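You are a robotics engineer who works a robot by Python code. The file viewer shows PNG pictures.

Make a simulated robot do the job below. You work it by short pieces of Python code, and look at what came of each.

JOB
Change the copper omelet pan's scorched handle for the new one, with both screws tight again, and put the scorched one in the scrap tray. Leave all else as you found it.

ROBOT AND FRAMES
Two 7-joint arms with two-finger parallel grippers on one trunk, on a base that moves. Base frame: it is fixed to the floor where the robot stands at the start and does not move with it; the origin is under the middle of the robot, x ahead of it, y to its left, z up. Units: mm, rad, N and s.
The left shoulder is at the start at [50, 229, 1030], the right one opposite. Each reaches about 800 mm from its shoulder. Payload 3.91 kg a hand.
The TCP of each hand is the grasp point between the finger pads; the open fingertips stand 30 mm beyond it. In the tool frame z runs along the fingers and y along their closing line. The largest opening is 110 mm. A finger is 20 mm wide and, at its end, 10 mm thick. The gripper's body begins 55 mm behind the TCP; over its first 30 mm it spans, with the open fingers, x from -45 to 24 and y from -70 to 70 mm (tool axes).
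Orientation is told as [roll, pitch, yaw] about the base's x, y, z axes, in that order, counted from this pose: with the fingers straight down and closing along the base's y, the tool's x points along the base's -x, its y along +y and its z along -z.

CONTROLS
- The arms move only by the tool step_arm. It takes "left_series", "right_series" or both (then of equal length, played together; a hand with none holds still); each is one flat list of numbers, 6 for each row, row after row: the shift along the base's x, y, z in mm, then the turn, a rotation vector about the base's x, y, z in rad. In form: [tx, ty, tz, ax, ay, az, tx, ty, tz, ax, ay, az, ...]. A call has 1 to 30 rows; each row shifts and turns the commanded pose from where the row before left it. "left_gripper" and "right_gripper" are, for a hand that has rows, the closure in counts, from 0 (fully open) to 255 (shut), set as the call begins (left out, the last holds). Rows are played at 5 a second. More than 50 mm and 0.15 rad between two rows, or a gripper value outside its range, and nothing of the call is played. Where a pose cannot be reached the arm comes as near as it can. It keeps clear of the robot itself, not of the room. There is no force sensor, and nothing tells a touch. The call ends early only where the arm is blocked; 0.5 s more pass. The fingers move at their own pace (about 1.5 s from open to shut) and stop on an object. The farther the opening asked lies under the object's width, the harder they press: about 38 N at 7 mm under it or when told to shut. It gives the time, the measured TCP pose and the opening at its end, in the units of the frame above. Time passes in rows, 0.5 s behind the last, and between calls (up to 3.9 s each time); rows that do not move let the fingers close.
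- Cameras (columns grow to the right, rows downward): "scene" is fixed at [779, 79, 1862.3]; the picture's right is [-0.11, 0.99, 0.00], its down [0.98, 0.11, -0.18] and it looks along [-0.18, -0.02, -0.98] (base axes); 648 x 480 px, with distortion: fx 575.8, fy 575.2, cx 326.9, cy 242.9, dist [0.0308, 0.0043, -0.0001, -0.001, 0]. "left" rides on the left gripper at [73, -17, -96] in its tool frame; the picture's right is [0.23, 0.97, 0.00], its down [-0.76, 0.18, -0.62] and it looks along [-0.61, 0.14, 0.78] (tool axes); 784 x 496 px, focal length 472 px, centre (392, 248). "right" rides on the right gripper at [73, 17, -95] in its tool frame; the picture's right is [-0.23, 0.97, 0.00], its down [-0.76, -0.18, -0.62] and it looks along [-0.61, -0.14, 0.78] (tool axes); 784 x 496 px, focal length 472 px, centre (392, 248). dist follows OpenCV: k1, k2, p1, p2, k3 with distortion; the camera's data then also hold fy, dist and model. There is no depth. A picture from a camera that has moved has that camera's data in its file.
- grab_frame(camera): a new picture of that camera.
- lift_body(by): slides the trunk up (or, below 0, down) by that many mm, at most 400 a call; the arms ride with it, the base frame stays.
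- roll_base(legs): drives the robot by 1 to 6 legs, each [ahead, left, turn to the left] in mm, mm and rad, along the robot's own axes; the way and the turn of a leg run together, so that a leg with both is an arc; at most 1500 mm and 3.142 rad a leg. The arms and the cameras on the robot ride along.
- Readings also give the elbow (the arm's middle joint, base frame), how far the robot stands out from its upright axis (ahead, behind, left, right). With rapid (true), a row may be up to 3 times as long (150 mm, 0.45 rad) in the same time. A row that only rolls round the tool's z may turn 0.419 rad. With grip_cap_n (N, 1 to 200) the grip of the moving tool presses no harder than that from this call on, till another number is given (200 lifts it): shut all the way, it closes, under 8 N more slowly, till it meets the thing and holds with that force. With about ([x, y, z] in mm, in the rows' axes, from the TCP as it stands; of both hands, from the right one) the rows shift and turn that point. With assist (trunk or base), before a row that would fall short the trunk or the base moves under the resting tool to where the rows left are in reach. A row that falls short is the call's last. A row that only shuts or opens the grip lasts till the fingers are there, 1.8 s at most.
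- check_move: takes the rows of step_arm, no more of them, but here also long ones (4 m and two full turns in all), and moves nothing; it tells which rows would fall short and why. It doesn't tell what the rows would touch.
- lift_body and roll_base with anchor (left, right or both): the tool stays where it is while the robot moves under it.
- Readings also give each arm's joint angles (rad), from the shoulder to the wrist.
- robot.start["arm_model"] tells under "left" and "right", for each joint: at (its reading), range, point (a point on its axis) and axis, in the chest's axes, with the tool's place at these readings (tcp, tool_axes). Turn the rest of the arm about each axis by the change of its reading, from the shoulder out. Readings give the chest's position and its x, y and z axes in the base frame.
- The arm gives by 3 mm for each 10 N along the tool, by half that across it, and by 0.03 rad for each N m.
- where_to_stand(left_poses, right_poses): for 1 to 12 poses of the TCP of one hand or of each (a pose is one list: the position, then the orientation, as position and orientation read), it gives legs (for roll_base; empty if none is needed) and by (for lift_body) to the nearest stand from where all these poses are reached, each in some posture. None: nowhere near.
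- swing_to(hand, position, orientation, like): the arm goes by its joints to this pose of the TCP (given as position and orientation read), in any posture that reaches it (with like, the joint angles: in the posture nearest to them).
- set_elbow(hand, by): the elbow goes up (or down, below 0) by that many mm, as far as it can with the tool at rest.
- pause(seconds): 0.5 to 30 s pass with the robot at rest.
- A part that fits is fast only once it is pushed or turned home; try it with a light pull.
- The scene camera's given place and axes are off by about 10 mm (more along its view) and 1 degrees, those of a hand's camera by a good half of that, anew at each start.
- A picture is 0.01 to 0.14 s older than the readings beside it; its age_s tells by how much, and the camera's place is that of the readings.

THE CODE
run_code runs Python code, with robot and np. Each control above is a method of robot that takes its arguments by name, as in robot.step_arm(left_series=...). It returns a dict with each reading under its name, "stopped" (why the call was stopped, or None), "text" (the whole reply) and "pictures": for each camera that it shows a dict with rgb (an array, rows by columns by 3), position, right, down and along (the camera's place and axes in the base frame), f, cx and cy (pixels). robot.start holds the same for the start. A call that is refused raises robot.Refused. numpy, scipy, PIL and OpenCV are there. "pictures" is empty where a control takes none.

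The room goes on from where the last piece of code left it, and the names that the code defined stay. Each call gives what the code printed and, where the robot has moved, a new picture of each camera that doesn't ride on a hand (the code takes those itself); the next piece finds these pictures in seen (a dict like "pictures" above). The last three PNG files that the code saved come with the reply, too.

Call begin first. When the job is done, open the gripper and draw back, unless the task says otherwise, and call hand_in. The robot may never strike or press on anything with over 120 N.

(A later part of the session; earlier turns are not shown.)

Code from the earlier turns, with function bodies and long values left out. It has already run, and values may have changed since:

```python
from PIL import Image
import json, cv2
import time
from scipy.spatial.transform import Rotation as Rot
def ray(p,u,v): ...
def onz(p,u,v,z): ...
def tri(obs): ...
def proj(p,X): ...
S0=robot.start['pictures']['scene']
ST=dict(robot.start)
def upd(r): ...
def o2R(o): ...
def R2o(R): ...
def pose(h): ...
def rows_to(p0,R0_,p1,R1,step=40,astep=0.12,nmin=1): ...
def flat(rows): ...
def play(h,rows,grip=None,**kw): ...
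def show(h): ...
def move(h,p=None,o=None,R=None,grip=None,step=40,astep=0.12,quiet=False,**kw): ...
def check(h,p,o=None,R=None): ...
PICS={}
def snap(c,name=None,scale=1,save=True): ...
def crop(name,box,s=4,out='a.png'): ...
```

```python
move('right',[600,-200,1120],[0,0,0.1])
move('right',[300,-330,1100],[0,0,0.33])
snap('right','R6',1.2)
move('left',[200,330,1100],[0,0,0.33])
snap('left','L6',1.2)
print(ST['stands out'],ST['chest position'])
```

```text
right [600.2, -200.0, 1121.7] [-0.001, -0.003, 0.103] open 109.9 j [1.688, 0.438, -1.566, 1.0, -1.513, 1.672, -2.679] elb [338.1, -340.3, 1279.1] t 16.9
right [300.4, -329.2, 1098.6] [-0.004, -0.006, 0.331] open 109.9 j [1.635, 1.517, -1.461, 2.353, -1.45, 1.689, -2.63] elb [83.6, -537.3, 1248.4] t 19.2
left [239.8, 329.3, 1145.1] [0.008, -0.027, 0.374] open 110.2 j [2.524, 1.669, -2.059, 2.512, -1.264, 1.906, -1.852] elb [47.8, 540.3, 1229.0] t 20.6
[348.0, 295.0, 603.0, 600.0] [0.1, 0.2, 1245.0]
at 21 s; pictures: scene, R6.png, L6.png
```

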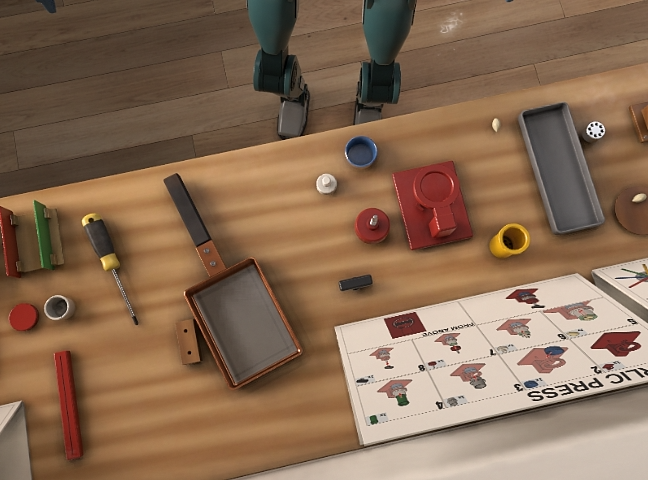

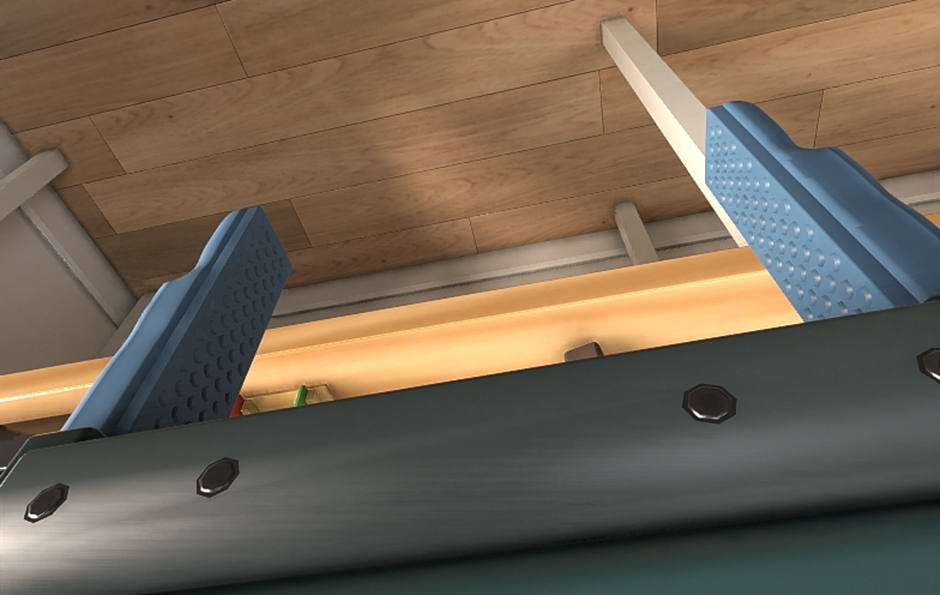

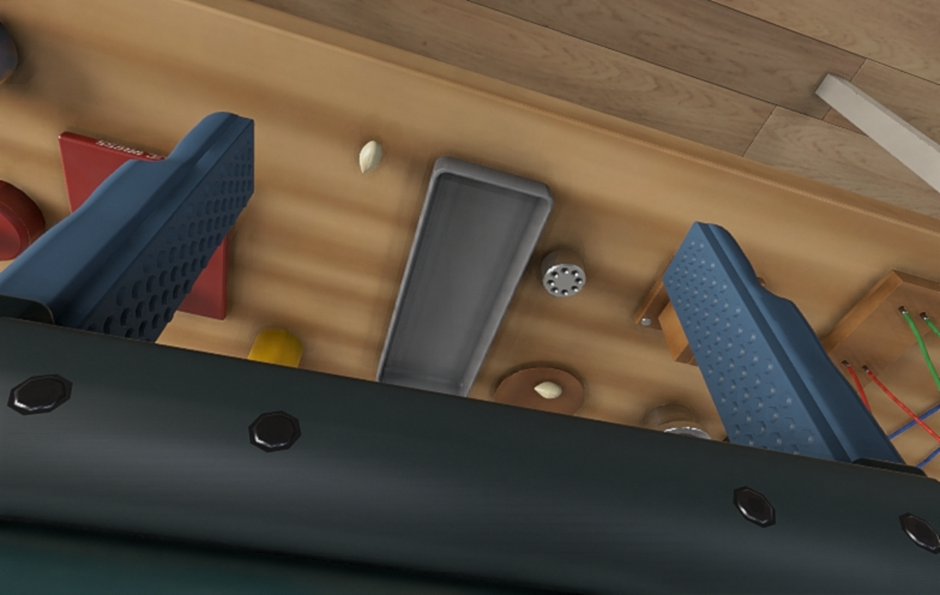

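```python
nT=np.array([0.946,0.323]); tT=np.array([-0.323,0.946])
for nm,u,v in (('R6',612,20),('R6',55,152),('L6',825,80)):
    P=onz(PICS[nm],u/1.2,v/1.2,0); print(P, P[:2]@nT, P[:2]@tT)
Sx=seen['scene']
for nm,u,v,z in (('toeR',290,137,30),('kneeR',272,92,600),('kneeR',272,92,500),('kneeL',380,100,600)):
    print(nm,onz(Sx,u,v,z))
for z in (850,860,870):
    a=onz(S0,0,198,z);b=onz(S0,648,64,z);print(z,a,b,a[:2]@nT,b[:2]@nT)
print(tri([(PICS['R3'],528/1.5,355/1.5),(PICS['R4'],534/2,486/2),(PICS['R5'],495/2,556/2)]))
print(robot.where_to_stand(left_poses=[[380,1020,880,0,0,0.33],[380,1020,1100,0,0,0.33]])['text'])
```

```text
[466.279 -37.574   0.   ] 428.96336679992964 -186.15278520722507
[  860.917 -1210.811     0.   ] 423.33609808833177 -1423.5031025086612
[  89.787 1164.43     0.   ] 461.0494472282512 1072.5491613670058
toeR [ 105.045 -122.507   30.   ]
kneeR [ 210.188 -115.201  600.   ]
kneeR [ 165.127 -130.585  500.   ]
kneeL [200.98  137.118 600.   ]
850 [ 582.05  -532.897  850.   ] [189.733 616.185 850.   ] 378.49390565134917 378.51549821876006
860 [ 583.996 -526.852  860.   ] [195.554 610.879 860.   ] 382.2868237028029 382.30820296815483
870 [ 585.941 -520.807  870.   ] [201.375 605.572 870.   ] 386.0797417542563 386.1009077175497
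(array([ 770.914, -249.839,  872.757]), [1.2, 0.5, 0.9])
legs: [[75.0, 450.0, 0.0]]
by: 0.0
at 21 s; pictures: scene
```

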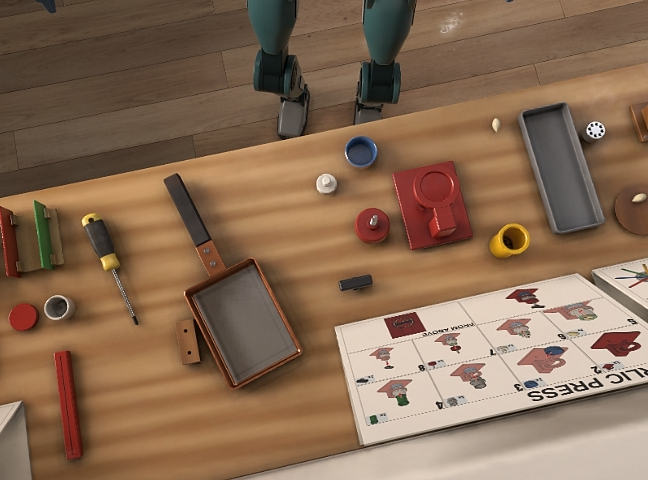

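```python
move('left',[300,300,1220],[0,0,0.2])
move('right',[320,-300,1200],[0,0,0.0])
r=upd(robot.roll_base(legs=[[0,0,0.329],[0,620,0],[90,0,0]])); print(r['text'])
snap('left','L7',1.5)
```

```text
left [299.3, 301.5, 1217.8] [-0.004, 0.0, 0.2] open 110.2 j [2.512, 1.3, -1.97, 2.224, -1.066, 1.827, -2.0] elb [116.9, 523.8, 1321.5] t 21.7
right [319.2, -301.1, 1200.8] [0.001, 0.002, -0.003] open 109.9 j [1.871, 1.292, -1.351, 2.192, -1.187, 1.927, -2.157] elb [148.3, -524.8, 1280.2] t 22.8
t: 30.8
left_position: [64.6, 999.8, 1219.0]
left_orientation: [-0.005, -0.004, 0.537]
left_opening: 110.2
left_joint angles: [2.513, 1.3, -1.969, 2.224, -1.066, 1.827, -1.998]
left_elbow: [-182.5, 1149.6, 1322.0]
right_position: [281.1, 439.8, 1201.2]
right_orientation: [0.0, 0.003, 0.332]
right_opening: 109.9
right_joint angles: [1.871, 1.292, -1.351, 2.192, -1.187, 1.925, -2.161]
right_elbow: [194.3, 175.2, 1277.9]
trunk travel left (down, up): [-465.0, 38.0]
robot x, y, heading: [-121.7, 621.3, 0.335]
stands out: [367.0, 295.0, 589.0, 586.0]
chest position: [-118.8, 617.9, 1243.1]
chest axes: [[0.9447, 0.3279, -0.0006], [-0.3279, 0.9447, 0.0], [0.0005, 0.0002, 1.0]]
at 31 s; pictures: scene, L7.png
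```

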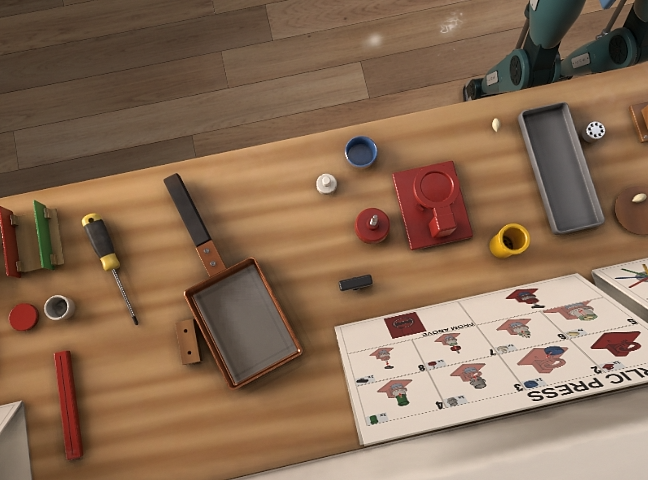

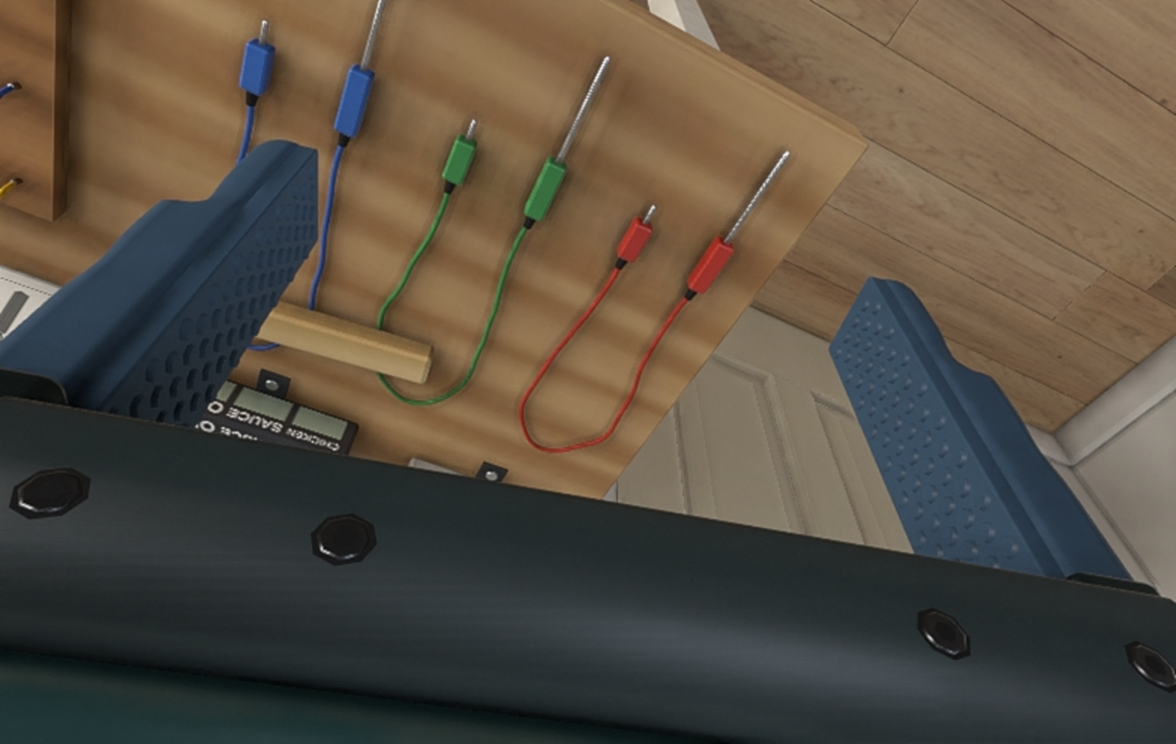

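```python
print(onz(PICS['L7'],430/1.5,362/1.5,875),onz(PICS['L7'],270/1.5,320/1.5,875))
move('left',[300,1010,1130],[0,0,0.45])
snap('left','L8',1.5)
move('left',[340,1000,1100],[0,0,1.5])
snap('left','L9',1.5)
```

```text
[ 345.696 1096.467  875.   ] [397.137 986.067 875.   ]
left [300.5, 1010.1, 1128.7] [0.002, 0.003, 0.451] open 110.2 j [2.005, 0.675, -2.011, 1.461, -1.218, 1.463, -2.334] elb [14.2, 1099.5, 1344.6] t 32.7
left [339.9, 1000.9, 1100.3] [-0.001, 0.0, 1.501] open 110.2 j [1.986, 0.517, -2.135, 1.288, -1.119, 1.358, -1.354] elb [53.8, 1066.1, 1344.0] t 34.9
at 35 s; pictures: scene, L8.png, L9.png
```

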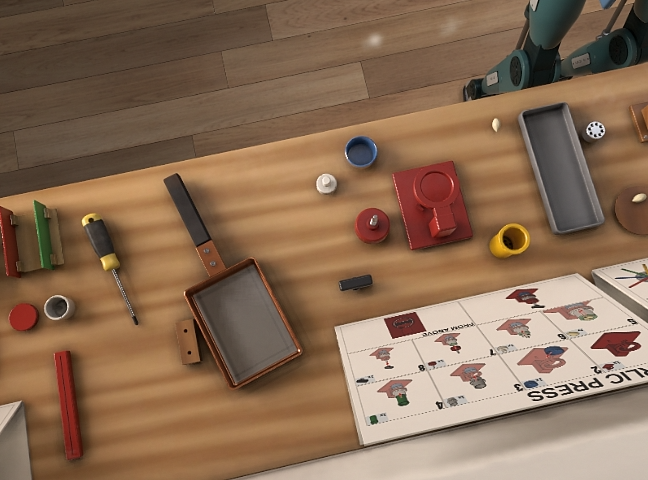

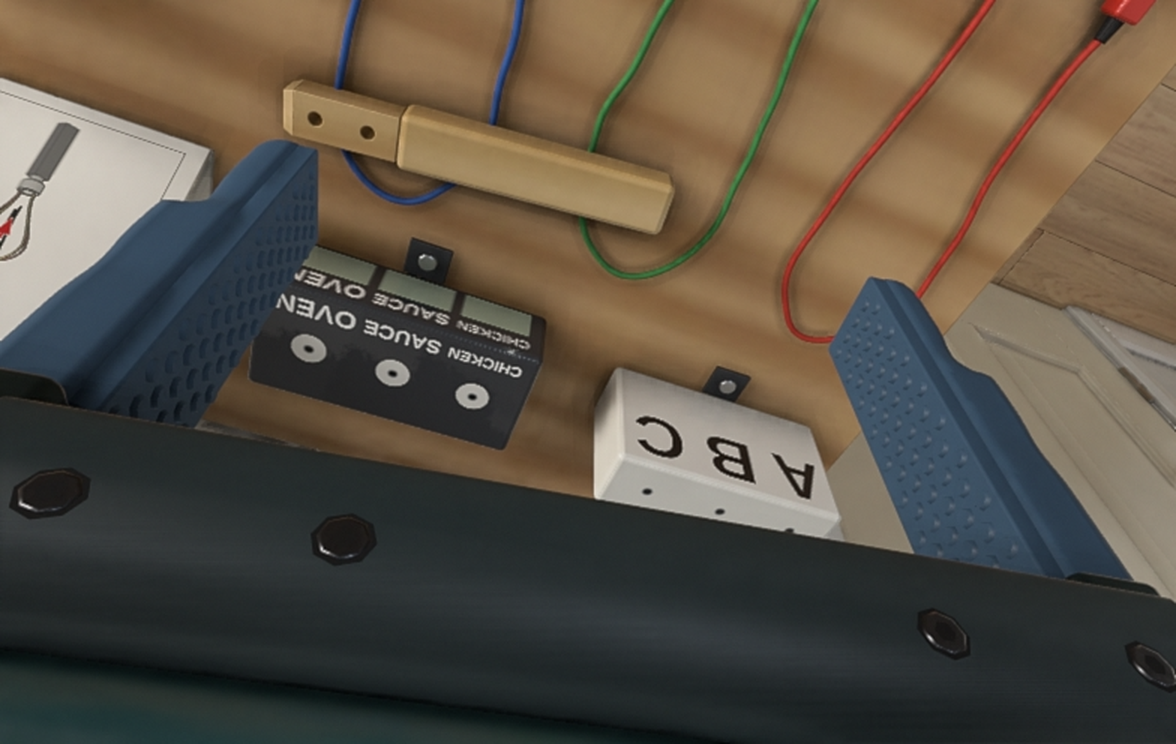

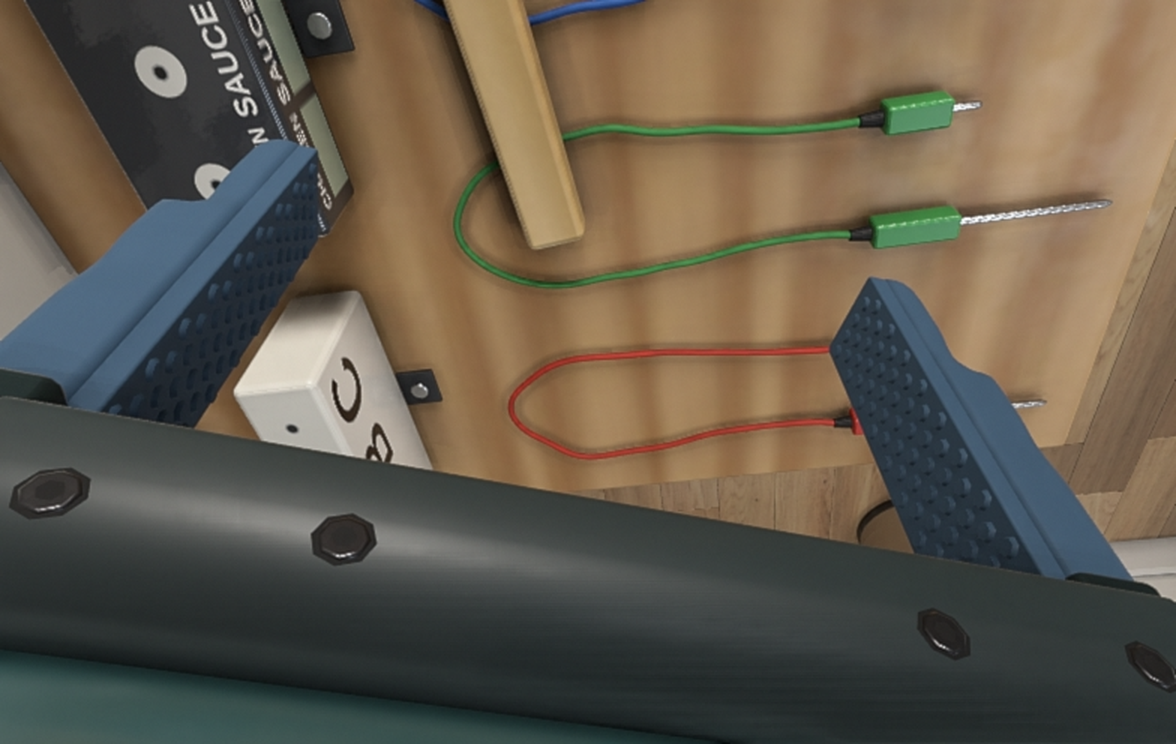

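```python
move('left',[395,950,1090],[0,0,1.9])
snap('left','L10',1.5)
L8,L9=PICS['L8'],PICS['L9']
print(tri([(L8,658/1.5,233/1.5),(L9,533/1.5,249/1.5)]))
print(tri([(L8,427/1.5,262/1.5),(L9,319/1.5,25/1.5)]))
print(tri([(L8,727/1.5,386/1.5),(L9,419/1.5,390/1.5)]))
print(tri([(L8,392/1.5,373/1.5),(L9,161/1.5,72/1.5)]))
```

```text
left [394.4, 951.1, 1091.1] [0.0, 0.001, 1.898] open 110.2 j [1.885, 0.279, -2.124, 1.025, -1.063, 1.356, -0.972] elb [106.1, 1013.2, 1332.4] t 36.3
(array([ 353.626, 1101.153,  887.714]), [2.3, 2.3])
(array([ 455.87 , 1018.647,  869.435]), [2.4, 2.4])
(array([ 411.308, 1216.323,  871.522]), [2.3, 2.3])
(array([ 505.359, 1034.177,  910.305]), [2.2, 2.2])
at 36 s; pictures: scene, L10.png
```

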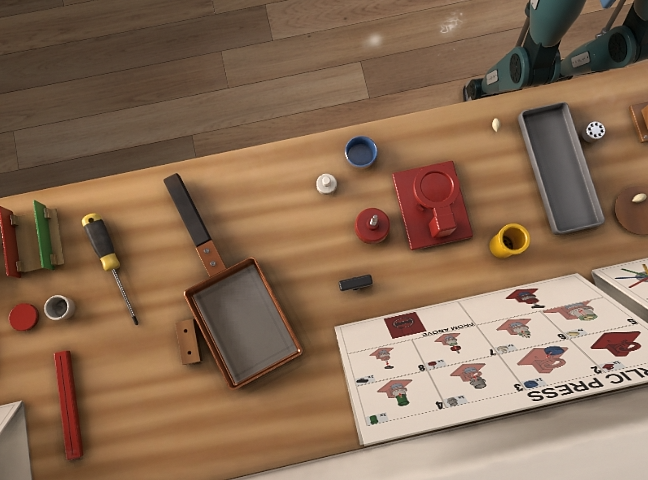

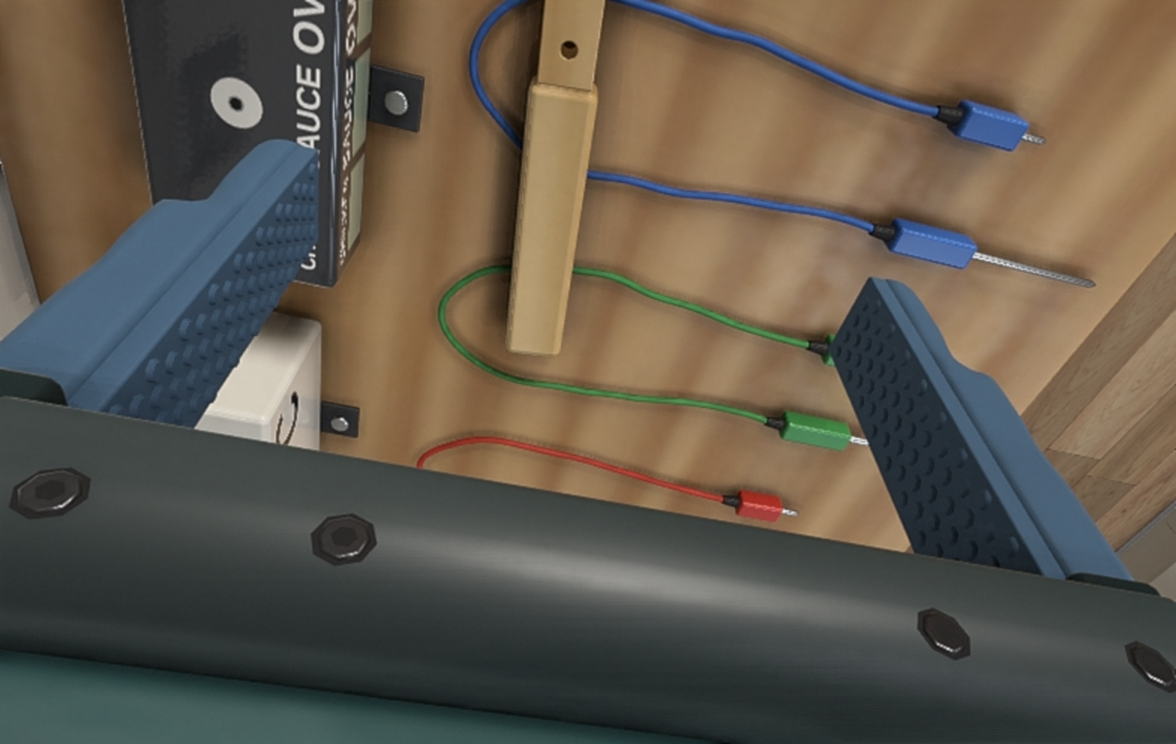

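```python
CALL=[]
views=[([390,980,1060],[0.2,0,1.9]),([385,1010,1030],[0,0,2.4]),([400,1000,1080],[0.0,0.2,2.2]),([410,1010,1040],[0,0,1.2]),
([380,1020,1020],[0,0.15,0.7]),([380,1040,1060],[0,0,0.1]),([370,1080,1090],[-0.2,0.1,-0.15]),([360,1020,1110],[0.1,0.25,0.5]),([390,1000,1010],[0,0,1.6])]
for i,(p,o) in enumerate(views):
    move('left',p,o,quiet=True); print(np.array(ST['left_position'])-p,np.array(ST['left_orientation'])-o)
    CALL.append(snap('left','CL%d'%i,save=False))
def montage(qs,out='m.png',cols=3,s=0.7):
    ims=[cv2.resize(q['rgb'],None,fx=s,fy=s,interpolation=cv2.INTER_AREA) for q in qs]
    while len(ims)%cols: ims.append(np.zeros_like(ims[0]))
    Image.fromarray(np.vstack([np.hstack(ims[i:i+cols]) for i in range(0,len(ims),cols)])).save(out)
montage(CALL)
```

```text
[ 1.3 -0.3 -0.9] [-0.001 -0.001  0.001]
[-0.7 -0.1 -0.1] [-0.001 -0.004  0.   ]
[-1.   0.2  1.1] [0.004 0.002 0.001]
[ 1.2 -0.8 -1.9] [ 0.002 -0.001 -0.007]
[-1.   1.2  1.4] [-0.002  0.003  0.002]
[ 0.9 -1.4 -0.1] [ 0.001 -0.003 -0.001]
[  9.6 -30.8 -22.3] [ 0.161 -0.08   0.205]
[-0.5 -1.2 -1.9] [0.005 0.004 0.006]
[-1.8  0.5 -0.4] [-0.002  0.002 -0.003]
at 50 s; pictures: scene, m.png
```

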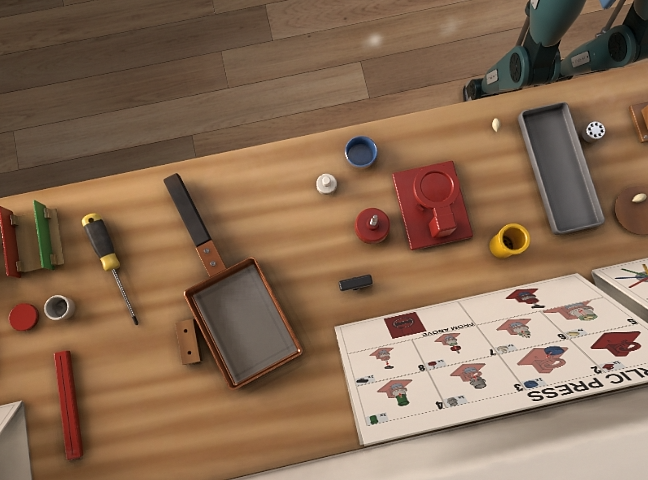

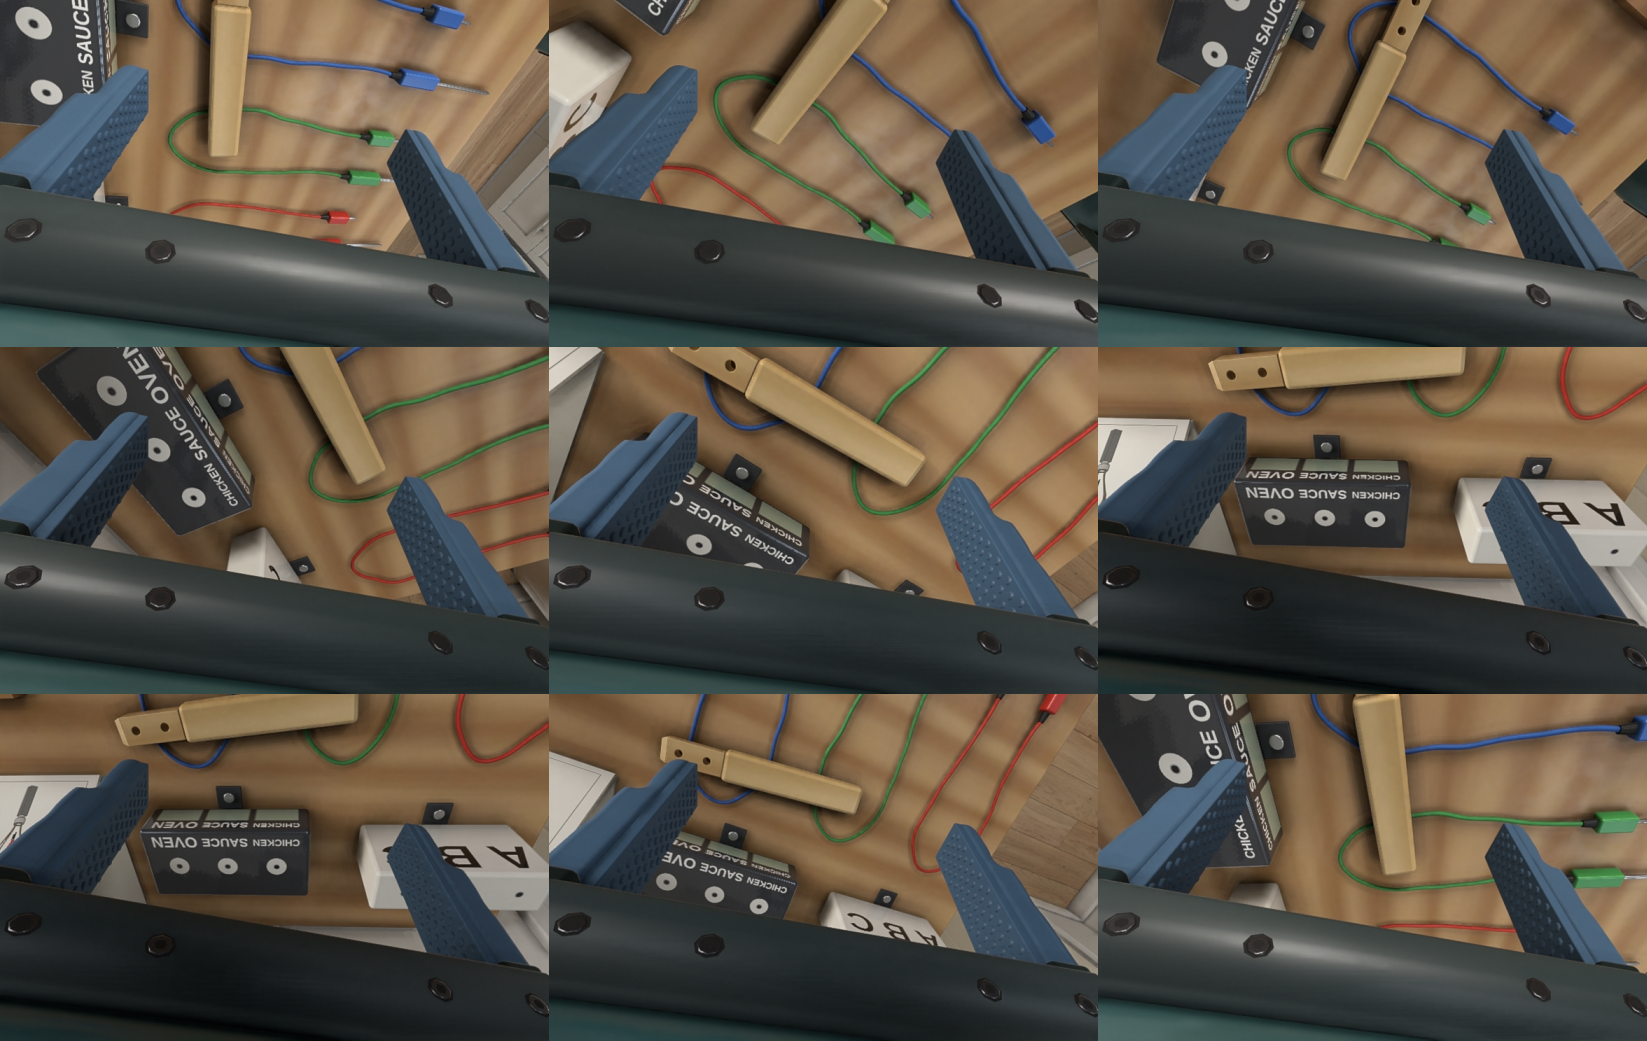

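```python
def camR(q): return np.array([q['right'],q['down'],q['along']]).T
def orth(M):
    U,s,Vt=np.linalg.svd(M); return U@Vt
LV=[PICS[k] for k in ['L7','L8','L9','L10']]+CALL
for q in LV:
    p,R=q['tcp']; print(R.T@(q['position']-p), Rot.from_matrix(orth(R.T@camR(q))).as_rotvec())
```

```text
[ 70.562 -16.433 -96.202] [-0.568 -0.448  1.286]
[ 71.606 -15.38  -95.917] [-0.567 -0.451  1.287]
[ 73.347 -17.756 -97.482] [-0.568 -0.451  1.289]
[ 73.654 -17.593 -97.526] [-0.566 -0.452  1.287]
[ 74.424 -16.01  -96.749] [-0.569 -0.449  1.286]
[ 73.331 -17.18  -97.677] [-0.567 -0.449  1.288]
[ 74.023 -16.49  -95.353] [-0.568 -0.451  1.288]
[ 71.464 -18.199 -97.408] [-0.569 -0.45   1.286]
[ 71.24  -17.821 -97.75 ] [-0.569 -0.451  1.284]
[ 72.073 -17.138 -95.134] [-0.567 -0.452  1.287]
[ 72.521 -17.612 -96.356] [-0.567 -0.451  1.288]
[ 72.554 -15.776 -97.206] [-0.567 -0.451  1.289]
[ 72.878 -17.599 -98.519] [-0.567 -0.452  1.287]
at 50 s; pictures: none, as the robot has not moved
```

```python
from scipy.optimize import least_squares
from scipy.sparse import lil_matrix
NOM={}
def setnom(h,qs):
    P=np.mean([q['tcp'][1].T@(q['position']-q['tcp'][0]) for q in qs],0)
    R=orth(np.mean([q['tcp'][1].T@camR(q) for q in qs],0))
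    NOM[h]=(P,R); print(h,P,R.T)
setnom('left',LV+[PICS[k] for k in ('L1','L2','L6')])
MOUNT={'left':NOM['left']}
def tcpest(q,h):
    p,R=q['tcp']; P,M=NOM[h]
    R2=orth(camR(q))@M.T; Ra=orth(R+R2)
    p2=q['position']-Ra@P
    return (p+p2)/2,Ra
def cam(q,h,tcp=None):
    p,R=tcp if tcp is not None else tcpest(q,h); P,M=MOUNT[h]; C=R@M
    return dict(position=p+R@P,right=C[:,0],down=C[:,1],along=C[:,2],f=q['f'],cx=q['cx'],cy=q['cy'],rgb=q['rgb'],tcp=(p,R))
def gmask(h):
    m=np.full((496,784),255,np.uint8)
    if h=='left':
        pts=[[0,235],[100,128],[135,125],[170,88],[218,92],[218,170],[140,280],[600,362],[548,235],[578,178],[610,185],[640,235],[670,245],[760,380],[784,385],[784,496],[0,496]]
    else:
        pts=[[0,385],[45,352],[130,230],[190,168],[222,166],[250,222],[200,342],[660,262],[582,152],[584,85],[625,78],[668,115],[700,115],[784,180],[784,496],[0,496]]
    cv2.fillPoly(m,[np.array(pts,np.int32)],0); return m
def rectH(c,z,org,res):
    # maps plane pixel (i,j) -> image ; world = org + res*(i*ey + j*ex)
    K=np.array([[c['f'],0,c['cx']],[0,c['f'],c['cy']],[0,0,1]]); Rm=camR(c).T
    A=np.column_stack([[0,res,0],[res,0,0],np.array([org[0],org[1],z])-c['position']])
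    return K@Rm@A
def feats(q,h,z,org,size,res=0.5):
    c=cam(q,h); H=rectH(c,z,org,res)
    g=cv2.cvtColor(q['rgb'],cv2.COLOR_RGB2GRAY)
    w=cv2.warpPerspective(g,H,size,flags=cv2.INTER_CUBIC|cv2.WARP_INVERSE_MAP)
    m=cv2.warpPerspective(gmask(h),H,size,flags=cv2.INTER_NEAREST|cv2.WARP_INVERSE_MAP)
    m=cv2.erode(m,np.ones((15,15),np.uint8))
    s=cv2.SIFT_create(contrastThreshold=0.015,enable_precise_upscale=True); kp=s.detect(w,m)
    seen_=set();k2=[]
    for k in kp:
        key=(round(k.pt[0],1),round(k.pt[1],1))
        if key in seen_ or k.size>25: continue
        seen_.add(key);k.angle=0;k2.append(k)
    kp,de=s.compute(w,k2)
    uv=cv2.perspectiveTransform(np.array([[k.pt for k in kp]],float),H)[0]
    return c,uv,de
def tracks(F,tol=5,ratio=0.75):
    par={}
    def find(a):
        while par.setdefault(a,a)!=a:a=par[a]
        return a
    bf=cv2.BFMatcher()
    for i in range(len(F)):
        for j in range(i+1,len(F)):
            for m,n in bf.knnMatch(F[i][2],F[j][2],k=2):
                if m.distance<ratio*n.distance and m.distance<220:
                    X,e=tri([(F[i][0],*F[i][1][m.queryIdx]),(F[j][0],*F[j][1][m.trainIdx])])
                    if max(e)<tol and 840<X[2]<1050: par[find((i,m.queryIdx))]=find((j,m.trainIdx))
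    G={}
    for a in list(par):G.setdefault(find(a),[]).append(a)
    return [[(i,F[i][1][k]) for i,k in g] for g in G.values() if len(g)>=3 and len({i for i,k in g})==len(g)]
def BA(qs,h,T,fitf=False,fitmount=True):
    E=[tcpest(q,h) for q in qs]; P0,M0=NOM[h] if fitmount else MOUNT[h]
    cs=[cam(q,h) for q in qs]
    X0=np.array([tri([(cs[i],*uv) for i,uv in t])[0] for t in T])
    vi=np.array([i for t in T for i,uv in t]);pi=np.array([k for k,t in enumerate(T) for _ in t]);UV=np.array([uv for t in T for i,uv in t])
    n=len(qs);Ep=np.array([e[0] for e in E]);ER=np.array([e[1] for e in E])
    def unpack(x):
        P=P0+x[:3];M=Rot.from_rotvec(x[3:6]/300).as_matrix()@M0
        d=x[7:7+6*n].reshape(n,6);R=Rot.from_rotvec(d[:,3:]/300).as_matrix()@ER;p=Ep+d[:,:3]
        return P,M,p,R,d,X0+x[7+6*n:].reshape(-1,3)
    W=np.ones(len(vi))
    def rp(x):
        P,M,p,R,d,X=unpack(x);C=R@M;o=p+R@P
        v=np.einsum('nji,nj->ni',C[vi],X[pi]-o[vi])
        return (471.7+x[6])*v[:,:2]/v[:,2:]+[392,248]-UV
    pm=np.array([4,4,4,3,3,3.]) if fitmount else np.full(6,1e-3)
    def res(x):
        d=x[7:7+6*n].reshape(n,6)
        return np.concatenate([(rp(x)*W[:,None]/0.5).ravel(),(d/[.6,.6,.6,.45,.45,.45]).ravel(),x[:6]/pm,[x[6]/(5 if fitf else 1e-3)]])
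    x=np.zeros(7+6*n+3*len(T))
    from scipy.optimize._numdiff import approx_derivative,group_columns
    S=lil_matrix((2*len(vi)+6*n+7,len(x)),dtype=int)
    for k in range(len(vi)):
        S[2*k:2*k+2,:7]=1;S[2*k:2*k+2,7+6*vi[k]:13+6*vi[k]]=1;S[2*k:2*k+2,7+6*n+3*pi[k]:10+6*n+3*pi[k]]=1
    for k in range(6*n):S[2*len(vi)+k,7+k]=1
    for k in range(7):S[2*len(vi)+6*n+k,k]=1
    gr=group_columns(S)
    for it in range(14):
        J=approx_derivative(res,x,abs_step=1e-3,sparsity=(S,gr));A=(J.T@J).toarray()+1e-6*np.eye(len(x))
        x=x-np.linalg.solve(A,J.T@res(x))
        e=np.linalg.norm(rp(x),axis=1);sc=max(0.7,4*0.6**it);W=1/np.sqrt(1+(e/sc)**2)
    sd=np.sqrt(np.diag(np.linalg.inv(A)))[:7]
    print('n',len(T),len(vi),'med err',np.median(e),'mount d',x[:7],'sd',sd)
    P,M,p,R,d,X=unpack(x);print('view corr rms',np.sqrt((d**2).mean(0)))
    return P,M,p,R,X
t0=time.time()
FL=[feats(q,'left',890,(150,850),(900,900)) for q in LV]
TL=tracks(FL);print(len(TL),time.time()-t0, np.bincount([i for t in TL for i,_ in t]))
out=BA(LV,'left',TL);out2=BA(LV,'left',TL,fitf=True);print(time.time()-t0)
```

```text
left [ 72.477 -17.084 -96.786] [[ 0.228  0.974  0.   ]
 [-0.761  0.178 -0.623]
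 [-0.607  0.142  0.782]]
338 11.80533766746521 [ 29 168 130  97  89  51  89 155 156 174 167 196  83]
n 338 1584 med err 0.22183420707584922 mount d [-2.848  0.453 -0.969  4.455 -0.104 -2.451  0.   ] sd [0.524 0.413 1.628 0.339 0.356 0.782 0.001]
view corr rms [0.226 0.277 0.475 0.21  0.176 0.38 ]
n 338 1584 med err 0.21904596842405566 mount d [-2.572  0.445 -1.136  4.526 -0.132 -2.324  1.129] sd [0.58  0.414 1.638 0.348 0.357 0.79  1.062]
view corr rms [0.222 0.272 0.467 0.207 0.17  0.399]
15.727232217788696
at 50 s; pictures: none, as the robot has not moved
```

```python
MOUNT['left']=(out[0],out[1])
def toolcam(h):
    P,M=MOUNT[h]; return dict(position=P,right=M[:,0],down=M[:,1],along=M[:,2],f=471.7,cx=392,cy=248)
tc=toolcam('left')
for sy in(-55,55):
    for sx in(10,-10): print(sx,sy,proj(tc,[sx,sy,30]))
X=out[4]; print(np.histogram(X[:,2],bins=np.arange(855,925,2)))
c8,c9,c10=[cam(PICS[k],'left') for k in('L8','L9','L10')]
print('hole2',tri([(c8,367/1.5,132/1.5),(c10,569/1.5,50/1.5)]))
c5=cam(CALL[5],'left');c7=cam(CALL[7],'left')
print('endcorner',tri([(c8,658/1.5,233/1.5),(c9,533/1.5,249/1.5),(c10,508/1.5,351/1.5)]))
def ortho(c,z,center,half,res=0.2,out='o.png',grid=10,yaw=0.0):
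    # top view: picture up = direction yaw, picture left = yaw+90deg
    n=int(2*half/res); a=np.array([np.cos(yaw),np.sin(yaw),0]); b=np.array([-np.sin(yaw),np.cos(yaw),0])
    K=np.array([[c['f'],0,c['cx']],[0,c['f'],c['cy']],[0,0,1]])
    org=np.array([center[0],center[1],z])+half*a+half*b
    H=K@camR(c).T@np.column_stack([-res*b,-res*a,org-c['position']])
    w=cv2.warpPerspective(c['rgb'],H,(n,n),flags=cv2.INTER_CUBIC|cv2.WARP_INVERSE_MAP)
    if grid:
        ov=w.copy()
        for k in np.arange(-(half//grid)*grid,half+.01,grid):
            i=int(round((half-k)/res)); col=(255,0,0) if k==0 else (0,255,255)
            cv2.line(ov,(i,0),(i,n),col,1);cv2.line(ov,(0,i),(n,i),col,1)
        w=cv2.addWeighted(w,0.6,ov,0.4,0)
    if out: Image.fromarray(w).save(out)
    return w
ws=[ortho(c,888,(380,1020),110,0.3,None,yaw=1.95) for c in (c8,c10)]
Image.fromarray(np.hstack(ws)).save('o.png')
crop('L10',(140,70,260,190),6,'a.png')
```

```text
10 -55 [214.099  98.809]
-10 -55 [213.644 161.474]
10 55 [577.68  182.813]
-10 55 [549.379 233.147]
(array([ 0,  0,  1,  0,  0,  0,  2,  1,  0,  6,  8, 13, 20, 23, 24, 24,  8,
        4,  6,  5,  7,  8,  8,  1,  1,  1,  0,  8, 15, 13, 12,  4,  2,  2]), array([855, 857, 859, 861, 863, 865, 867, 869, 871, 873, 875, 877, 879,
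       881, 883, 885, 887, 889, 891, 893, 895, 897, 899, 901, 903, 905,
       907, 909, 911, 913, 915, 917, 919, 921, 923]))
hole2 (array([404.247, 957.069, 897.529]), [0.2, 0.2])
endcorner (array([ 355.147, 1096.922,  898.075]), [0.2, 0.6, 0.7])
at 50 s; pictures: o.png, a.png
```

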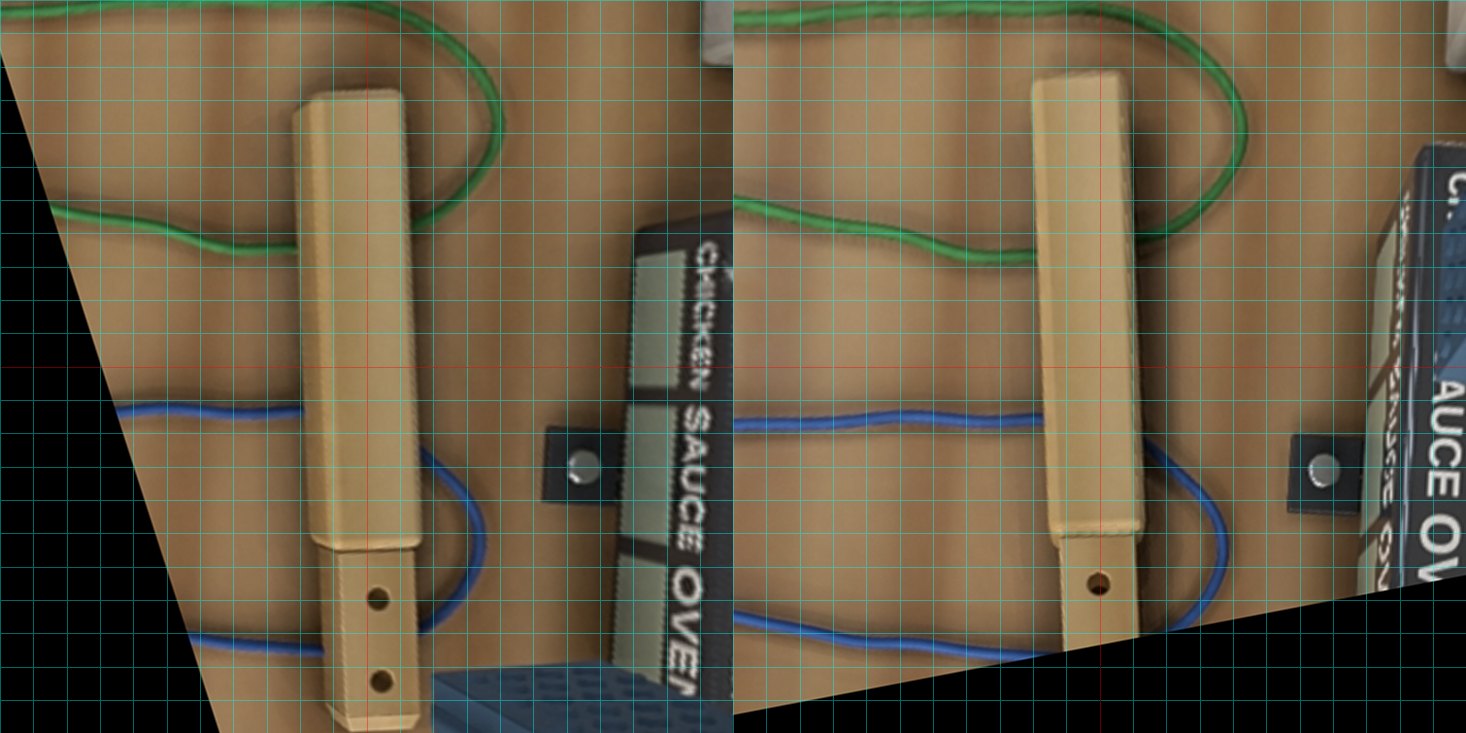

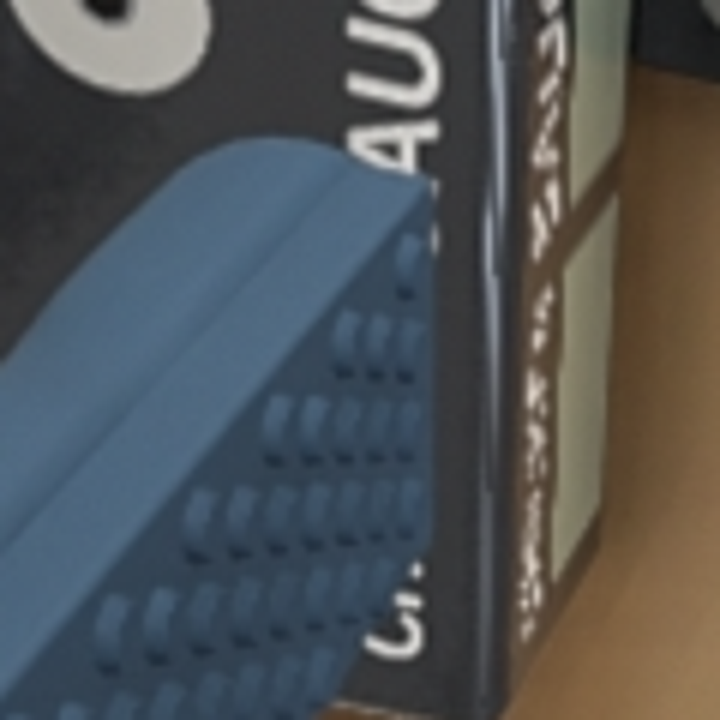

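```python
def cr(q,box,s=6):
    return np.array(Image.fromarray(q['rgb']).crop(box).resize((int((box[2]-box[0])*s),int((box[3]-box[1])*s)),Image.BICUBIC))
Image.fromarray(np.vstack([np.hstack([cr(CALL[4],(160,80,260,180)),cr(CALL[4],(530,160,630,260))]),np.hstack([cr(PICS['R4'],(170,150,270,250)),cr(PICS['R4'],(560,70,660,170))])])).save('a.png')
```

```text
at 50 s; pictures: a.png
```

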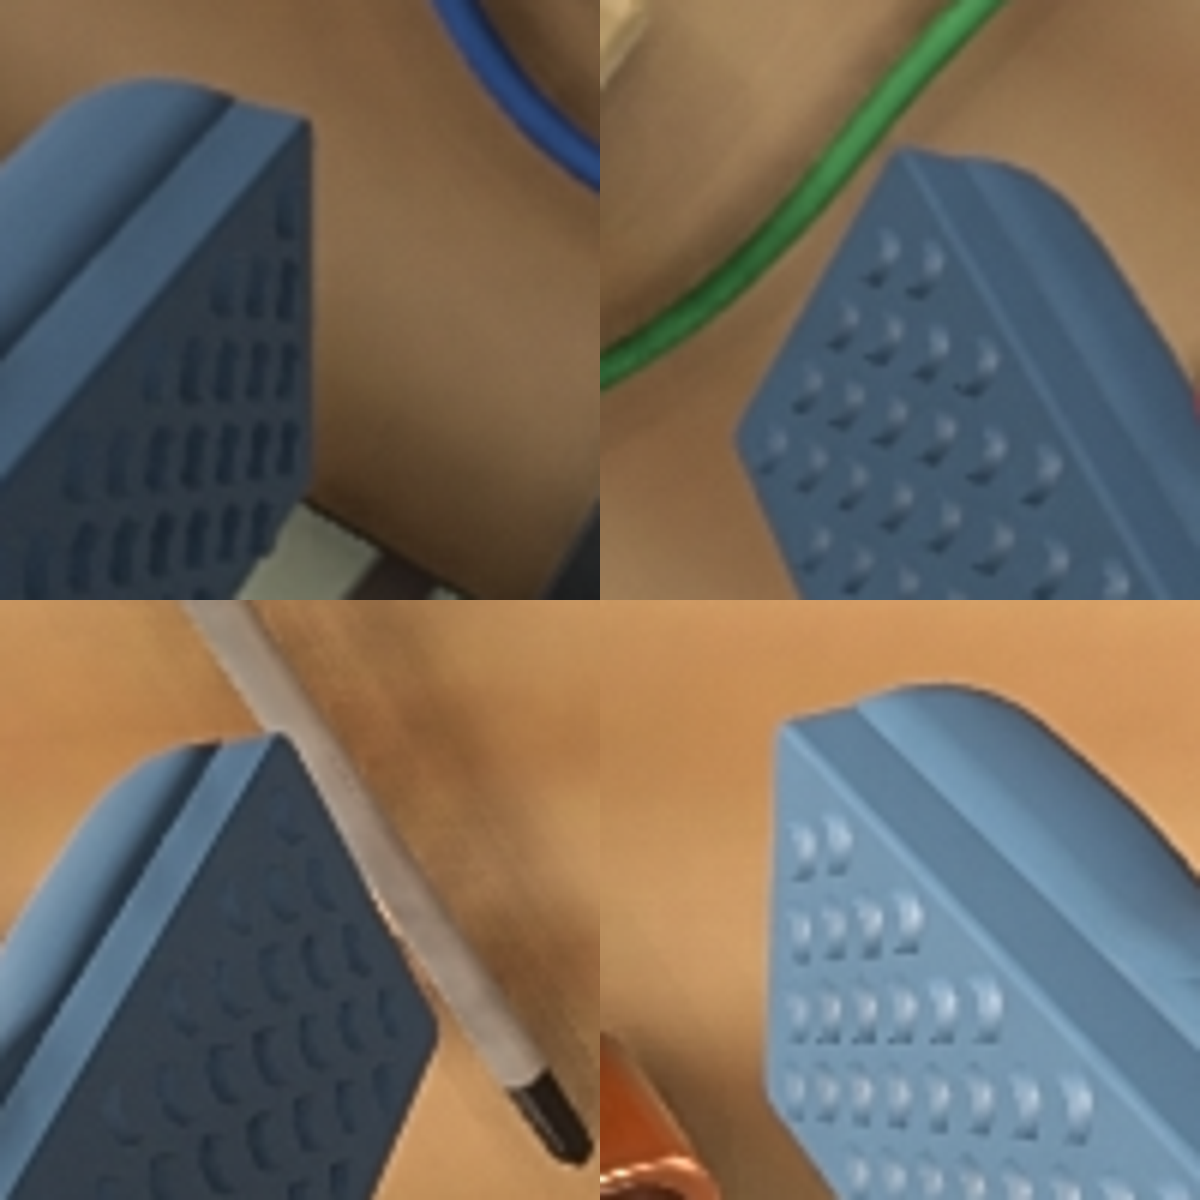

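```python
import inspect
TIPS={'left':np.array([[212.3,99.7],[211.8,161.7],[579.8,184.2],[552.2,232.8]]),'right':np.array([[217.8,171.8],[243.5,222],[589.7,90.3],[587.3,152.7]])}
TIP3=np.array([[10,-55,30],[-10,-55,30],[10,55,30],[-10,55,30.]])
from scipy.optimize._numdiff import approx_derivative,group_columns
def BA(qs,h,T,fitmount=True,off=0.5):
    E=[tcpest(q,h) for q in qs]; P0,M0=NOM[h] if fitmount else MOUNT[h]
    cs=[cam(q,h) for q in qs]
    X0=np.array([tri([(cs[i],*uv) for i,uv in t])[0] for t in T])
    vi=np.array([i for t in T for i,uv in t]);pi=np.array([k for k,t in enumerate(T) for _ in t]);UV=np.array([uv for t in T for i,uv in t])+off
    n=len(qs);Ep=np.array([e[0] for e in E]);ER=np.array([e[1] for e in E])
    def unpack(x):
        P=P0+x[:3];M=Rot.from_rotvec(x[3:6]/300).as_matrix()@M0
        d=x[6:6+6*n].reshape(n,6);R=Rot.from_rotvec(d[:,3:]/300).as_matrix()@ER;p=Ep+d[:,:3]
        return P,M,p,R,d,X0+x[6+6*n:].reshape(-1,3)
    W=np.ones(len(vi))
    def rp(x):
        P,M,p,R,d,X=unpack(x);C=R@M;o=p+R@P
        v=np.einsum('nji,nj->ni',C[vi],X[pi]-o[vi])
        return 471.7*v[:,:2]/v[:,2:]+[392,248]-UV
    def tp(x):
        P=P0+x[:3];M=Rot.from_rotvec(x[3:6]/300).as_matrix()@M0
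        v=(TIP3-P)@M; return 471.7*v[:,:2]/v[:,2:]+[392,248]-TIPS[h]
    pm=np.array([4,4,4,3,3,3.]) if fitmount else np.full(6,1e-3)
    def res(x):
        d=x[6:6+6*n].reshape(n,6)
        return np.concatenate([(rp(x)*W[:,None]/0.5).ravel(),(d/[.6,.6,.6,.4,.4,.4]).ravel(),x[:6]/pm,tp(x).ravel()/1.0])
    x=np.zeros(6+6*n+3*len(T))
    S=lil_matrix((2*len(vi)+6*n+14,len(x)),dtype=int)
    for k in range(len(vi)):
        S[2*k:2*k+2,:6]=1;S[2*k:2*k+2,6+6*vi[k]:12+6*vi[k]]=1;S[2*k:2*k+2,6+6*n+3*pi[k]:9+6*n+3*pi[k]]=1
    for k in range(6*n):S[2*len(vi)+k,6+k]=1
    S[2*len(vi)+6*n:,:6]=1
    gr=group_columns(S)
    for it in range(12):
        J=approx_derivative(res,x,abs_step=1e-3,sparsity=(S,gr));A=(J.T@J).toarray()+1e-6*np.eye(len(x))
        x=x-np.linalg.solve(A,J.T@res(x))
        e=np.linalg.norm(rp(x),axis=1);sc=max(0.7,4*0.6**it);W=1/np.sqrt(1+(e/sc)**2)
    sd=np.sqrt(np.diag(np.linalg.inv(A)))[:6]
    print('n',len(T),len(vi),'med err',np.median(e),'mount d',x[:6],'sd',sd,'tips',tp(x).ravel())
    P,M,p,R,d,X=unpack(x);print('view corr rms',np.sqrt((d**2).mean(0)))
    return P,M,p,R,X
out=BA(LV,'left',TL);MOUNT['left']=(out[0],out[1])
def ortho(c,z,center,half,res=0.2,out='o.png',grid=10,yaw=0.0):
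    n=int(round(2*half/res)); a=np.array([np.cos(yaw),np.sin(yaw),0]); b=np.array([-np.sin(yaw),np.cos(yaw),0])
    K=np.array([[c['f'],0,c['cx']-.5],[0,c['f'],c['cy']-.5],[0,0,1]])
    org=np.array([center[0],center[1],z])+half*a+half*b
    H=K@camR(c).T@np.column_stack([-res*b,-res*a,org-c['position']])
    w=cv2.warpPerspective(c['rgb'],H,(n,n),flags=cv2.INTER_CUBIC|cv2.WARP_INVERSE_MAP)
    if grid:
        ov=w.copy()
        for k in np.arange(-(half//grid)*grid,half+.01,grid):
            i=int(round((half-k)/res)); col=(255,0,0) if abs(k)<1e-6 else (0,255,255)
            cv2.line(ov,(i,0),(i,n),col,1);cv2.line(ov,(0,i),(n,i),col,1)
        w=cv2.addWeighted(w,0.6,ov,0.4,0)
    if out: Image.fromarray(w).save(out)
    return w
cs=[cam(q,'left',(p,R)) for q,p,R in zip(LV,out[2],out[3])]
c8,c9,c10=cs[1:4]
print('hole2',tri([(c8,367/1.5,132/1.5),(c10,569/1.5,50/1.5)]))
print('endcorner',tri([(c8,658/1.5,233/1.5),(c9,533/1.5,249/1.5),(c10,508/1.5,351/1.5)]))
print('rivet',tri([(c8,427/1.5,262/1.5),(c9,319/1.5,25/1.5),(c10,396/1.5,102/1.5)]))
print('platecorner',tri([(c8,453/1.5,249/1.5),(c9,353/1.5,50/1.5),(c10,418/1.5,131/1.5)]))
ws=[ortho(c,898,(378,1020),110,0.3,None,yaw=1.985) for c in (c8,c10)]
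Image.fromarray(np.hstack(ws)).save('o.png')
```

```text
n 338 1584 med err 0.2201123604471235 mount d [-3.437  0.68   0.233  4.739  0.221 -1.906] sd [0.257 0.244 0.342 0.295 0.314 0.556] tips [ 0.429 -0.551  0.689  0.673  0.065 -0.764 -0.94   1.43 ]
view corr rms [0.296 0.285 0.457 0.203 0.142 0.383]
hole2 (array([404.417, 956.71 , 897.032]), [0.2, 0.2])
endcorner (array([ 355.742, 1096.74 ,  896.738]), [0.2, 0.3, 0.4])
rivet (array([ 454.173, 1016.563,  883.567]), [0.2, 0.2, 0.2])
platecorner (array([ 441.492, 1024.769,  878.918]), [1.2, 0.9, 0.3])
at 50 s; pictures: o.png
```

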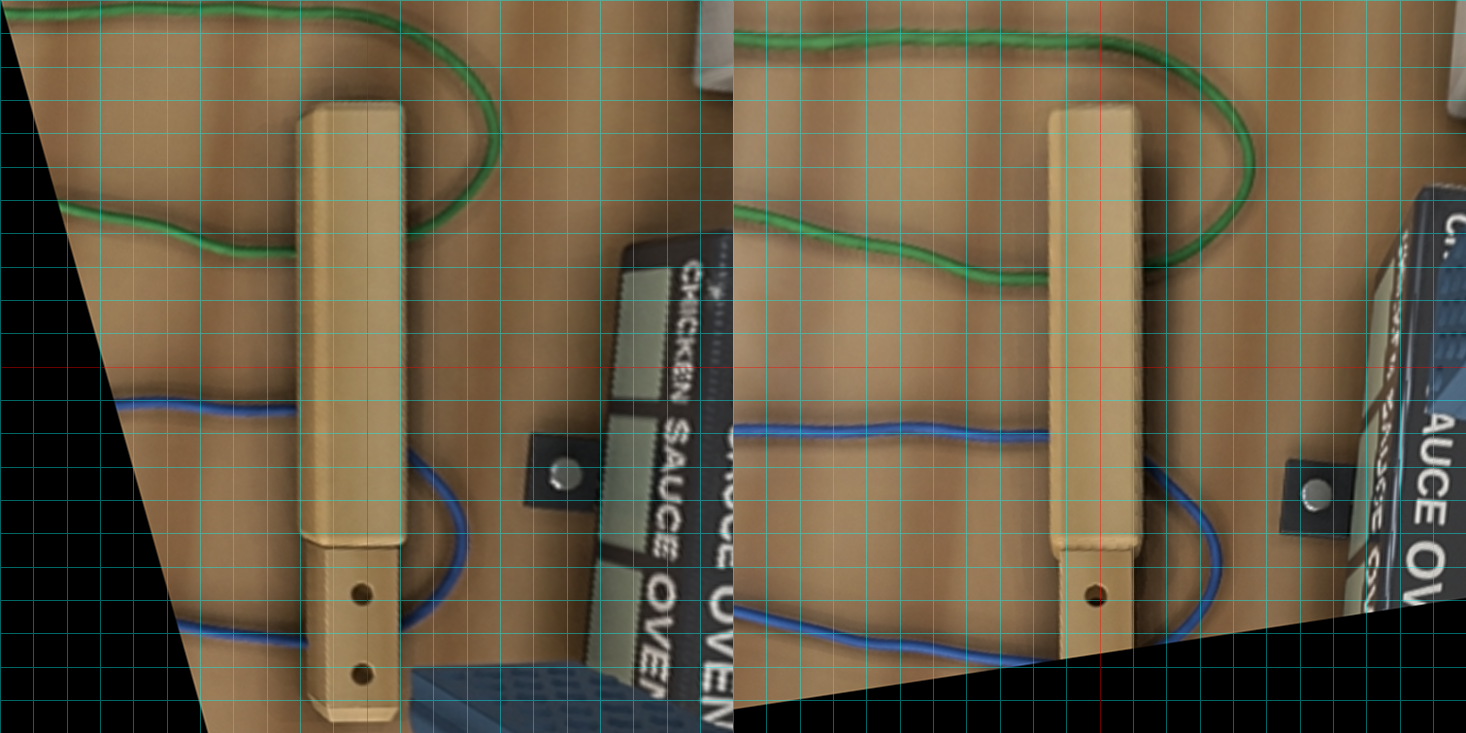

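```python
move('left',[372.8,1028.6,1090],[0,0,1.985],grip=120)
upd(robot.lift_body(by=-90)); show('left');show('right');print(ST['stands out'])
check('left',[372.8,1028.6,914],[0,0,1.985])
move('left',[372.8,1028.6,945],[0,0,1.985],step=25)
q=snap('left','L11',1.5)
```

```text
left [372.7, 1028.8, 1089.4] [0.003, -0.001, 1.981] open 58.9 j [1.747, 0.485, -1.829, 1.028, -1.346, 1.504, -0.981] elb [73.4, 1064.3, 1293.6] t 51.2
left [372.3, 1027.6, 1001.4] [0.003, -0.001, 1.98] open 58.9 j [1.731, 0.487, -1.812, 1.031, -1.365, 1.506, -0.977] elb [74.1, 1065.3, 1208.7] t 52.9
right [279.9, 437.9, 1110.9] [0.0, 0.001, 0.332] open 109.9 j [1.838, 1.306, -1.351, 2.211, -1.213, 1.902, -2.166] elb [188.4, 173.4, 1196.8] t 52.9
[657.0, 295.0, 425.0, 587.0]
every row is in reach
left [373.4, 1027.5, 944.6] [-0.004, 0.001, 1.988] open 58.9 j [1.637, 0.489, -1.829, 1.033, -1.407, 1.403, -0.963] elb [78.2, 1064.7, 1180.4] t 53.9
at 54 s; pictures: scene, L11.png
```

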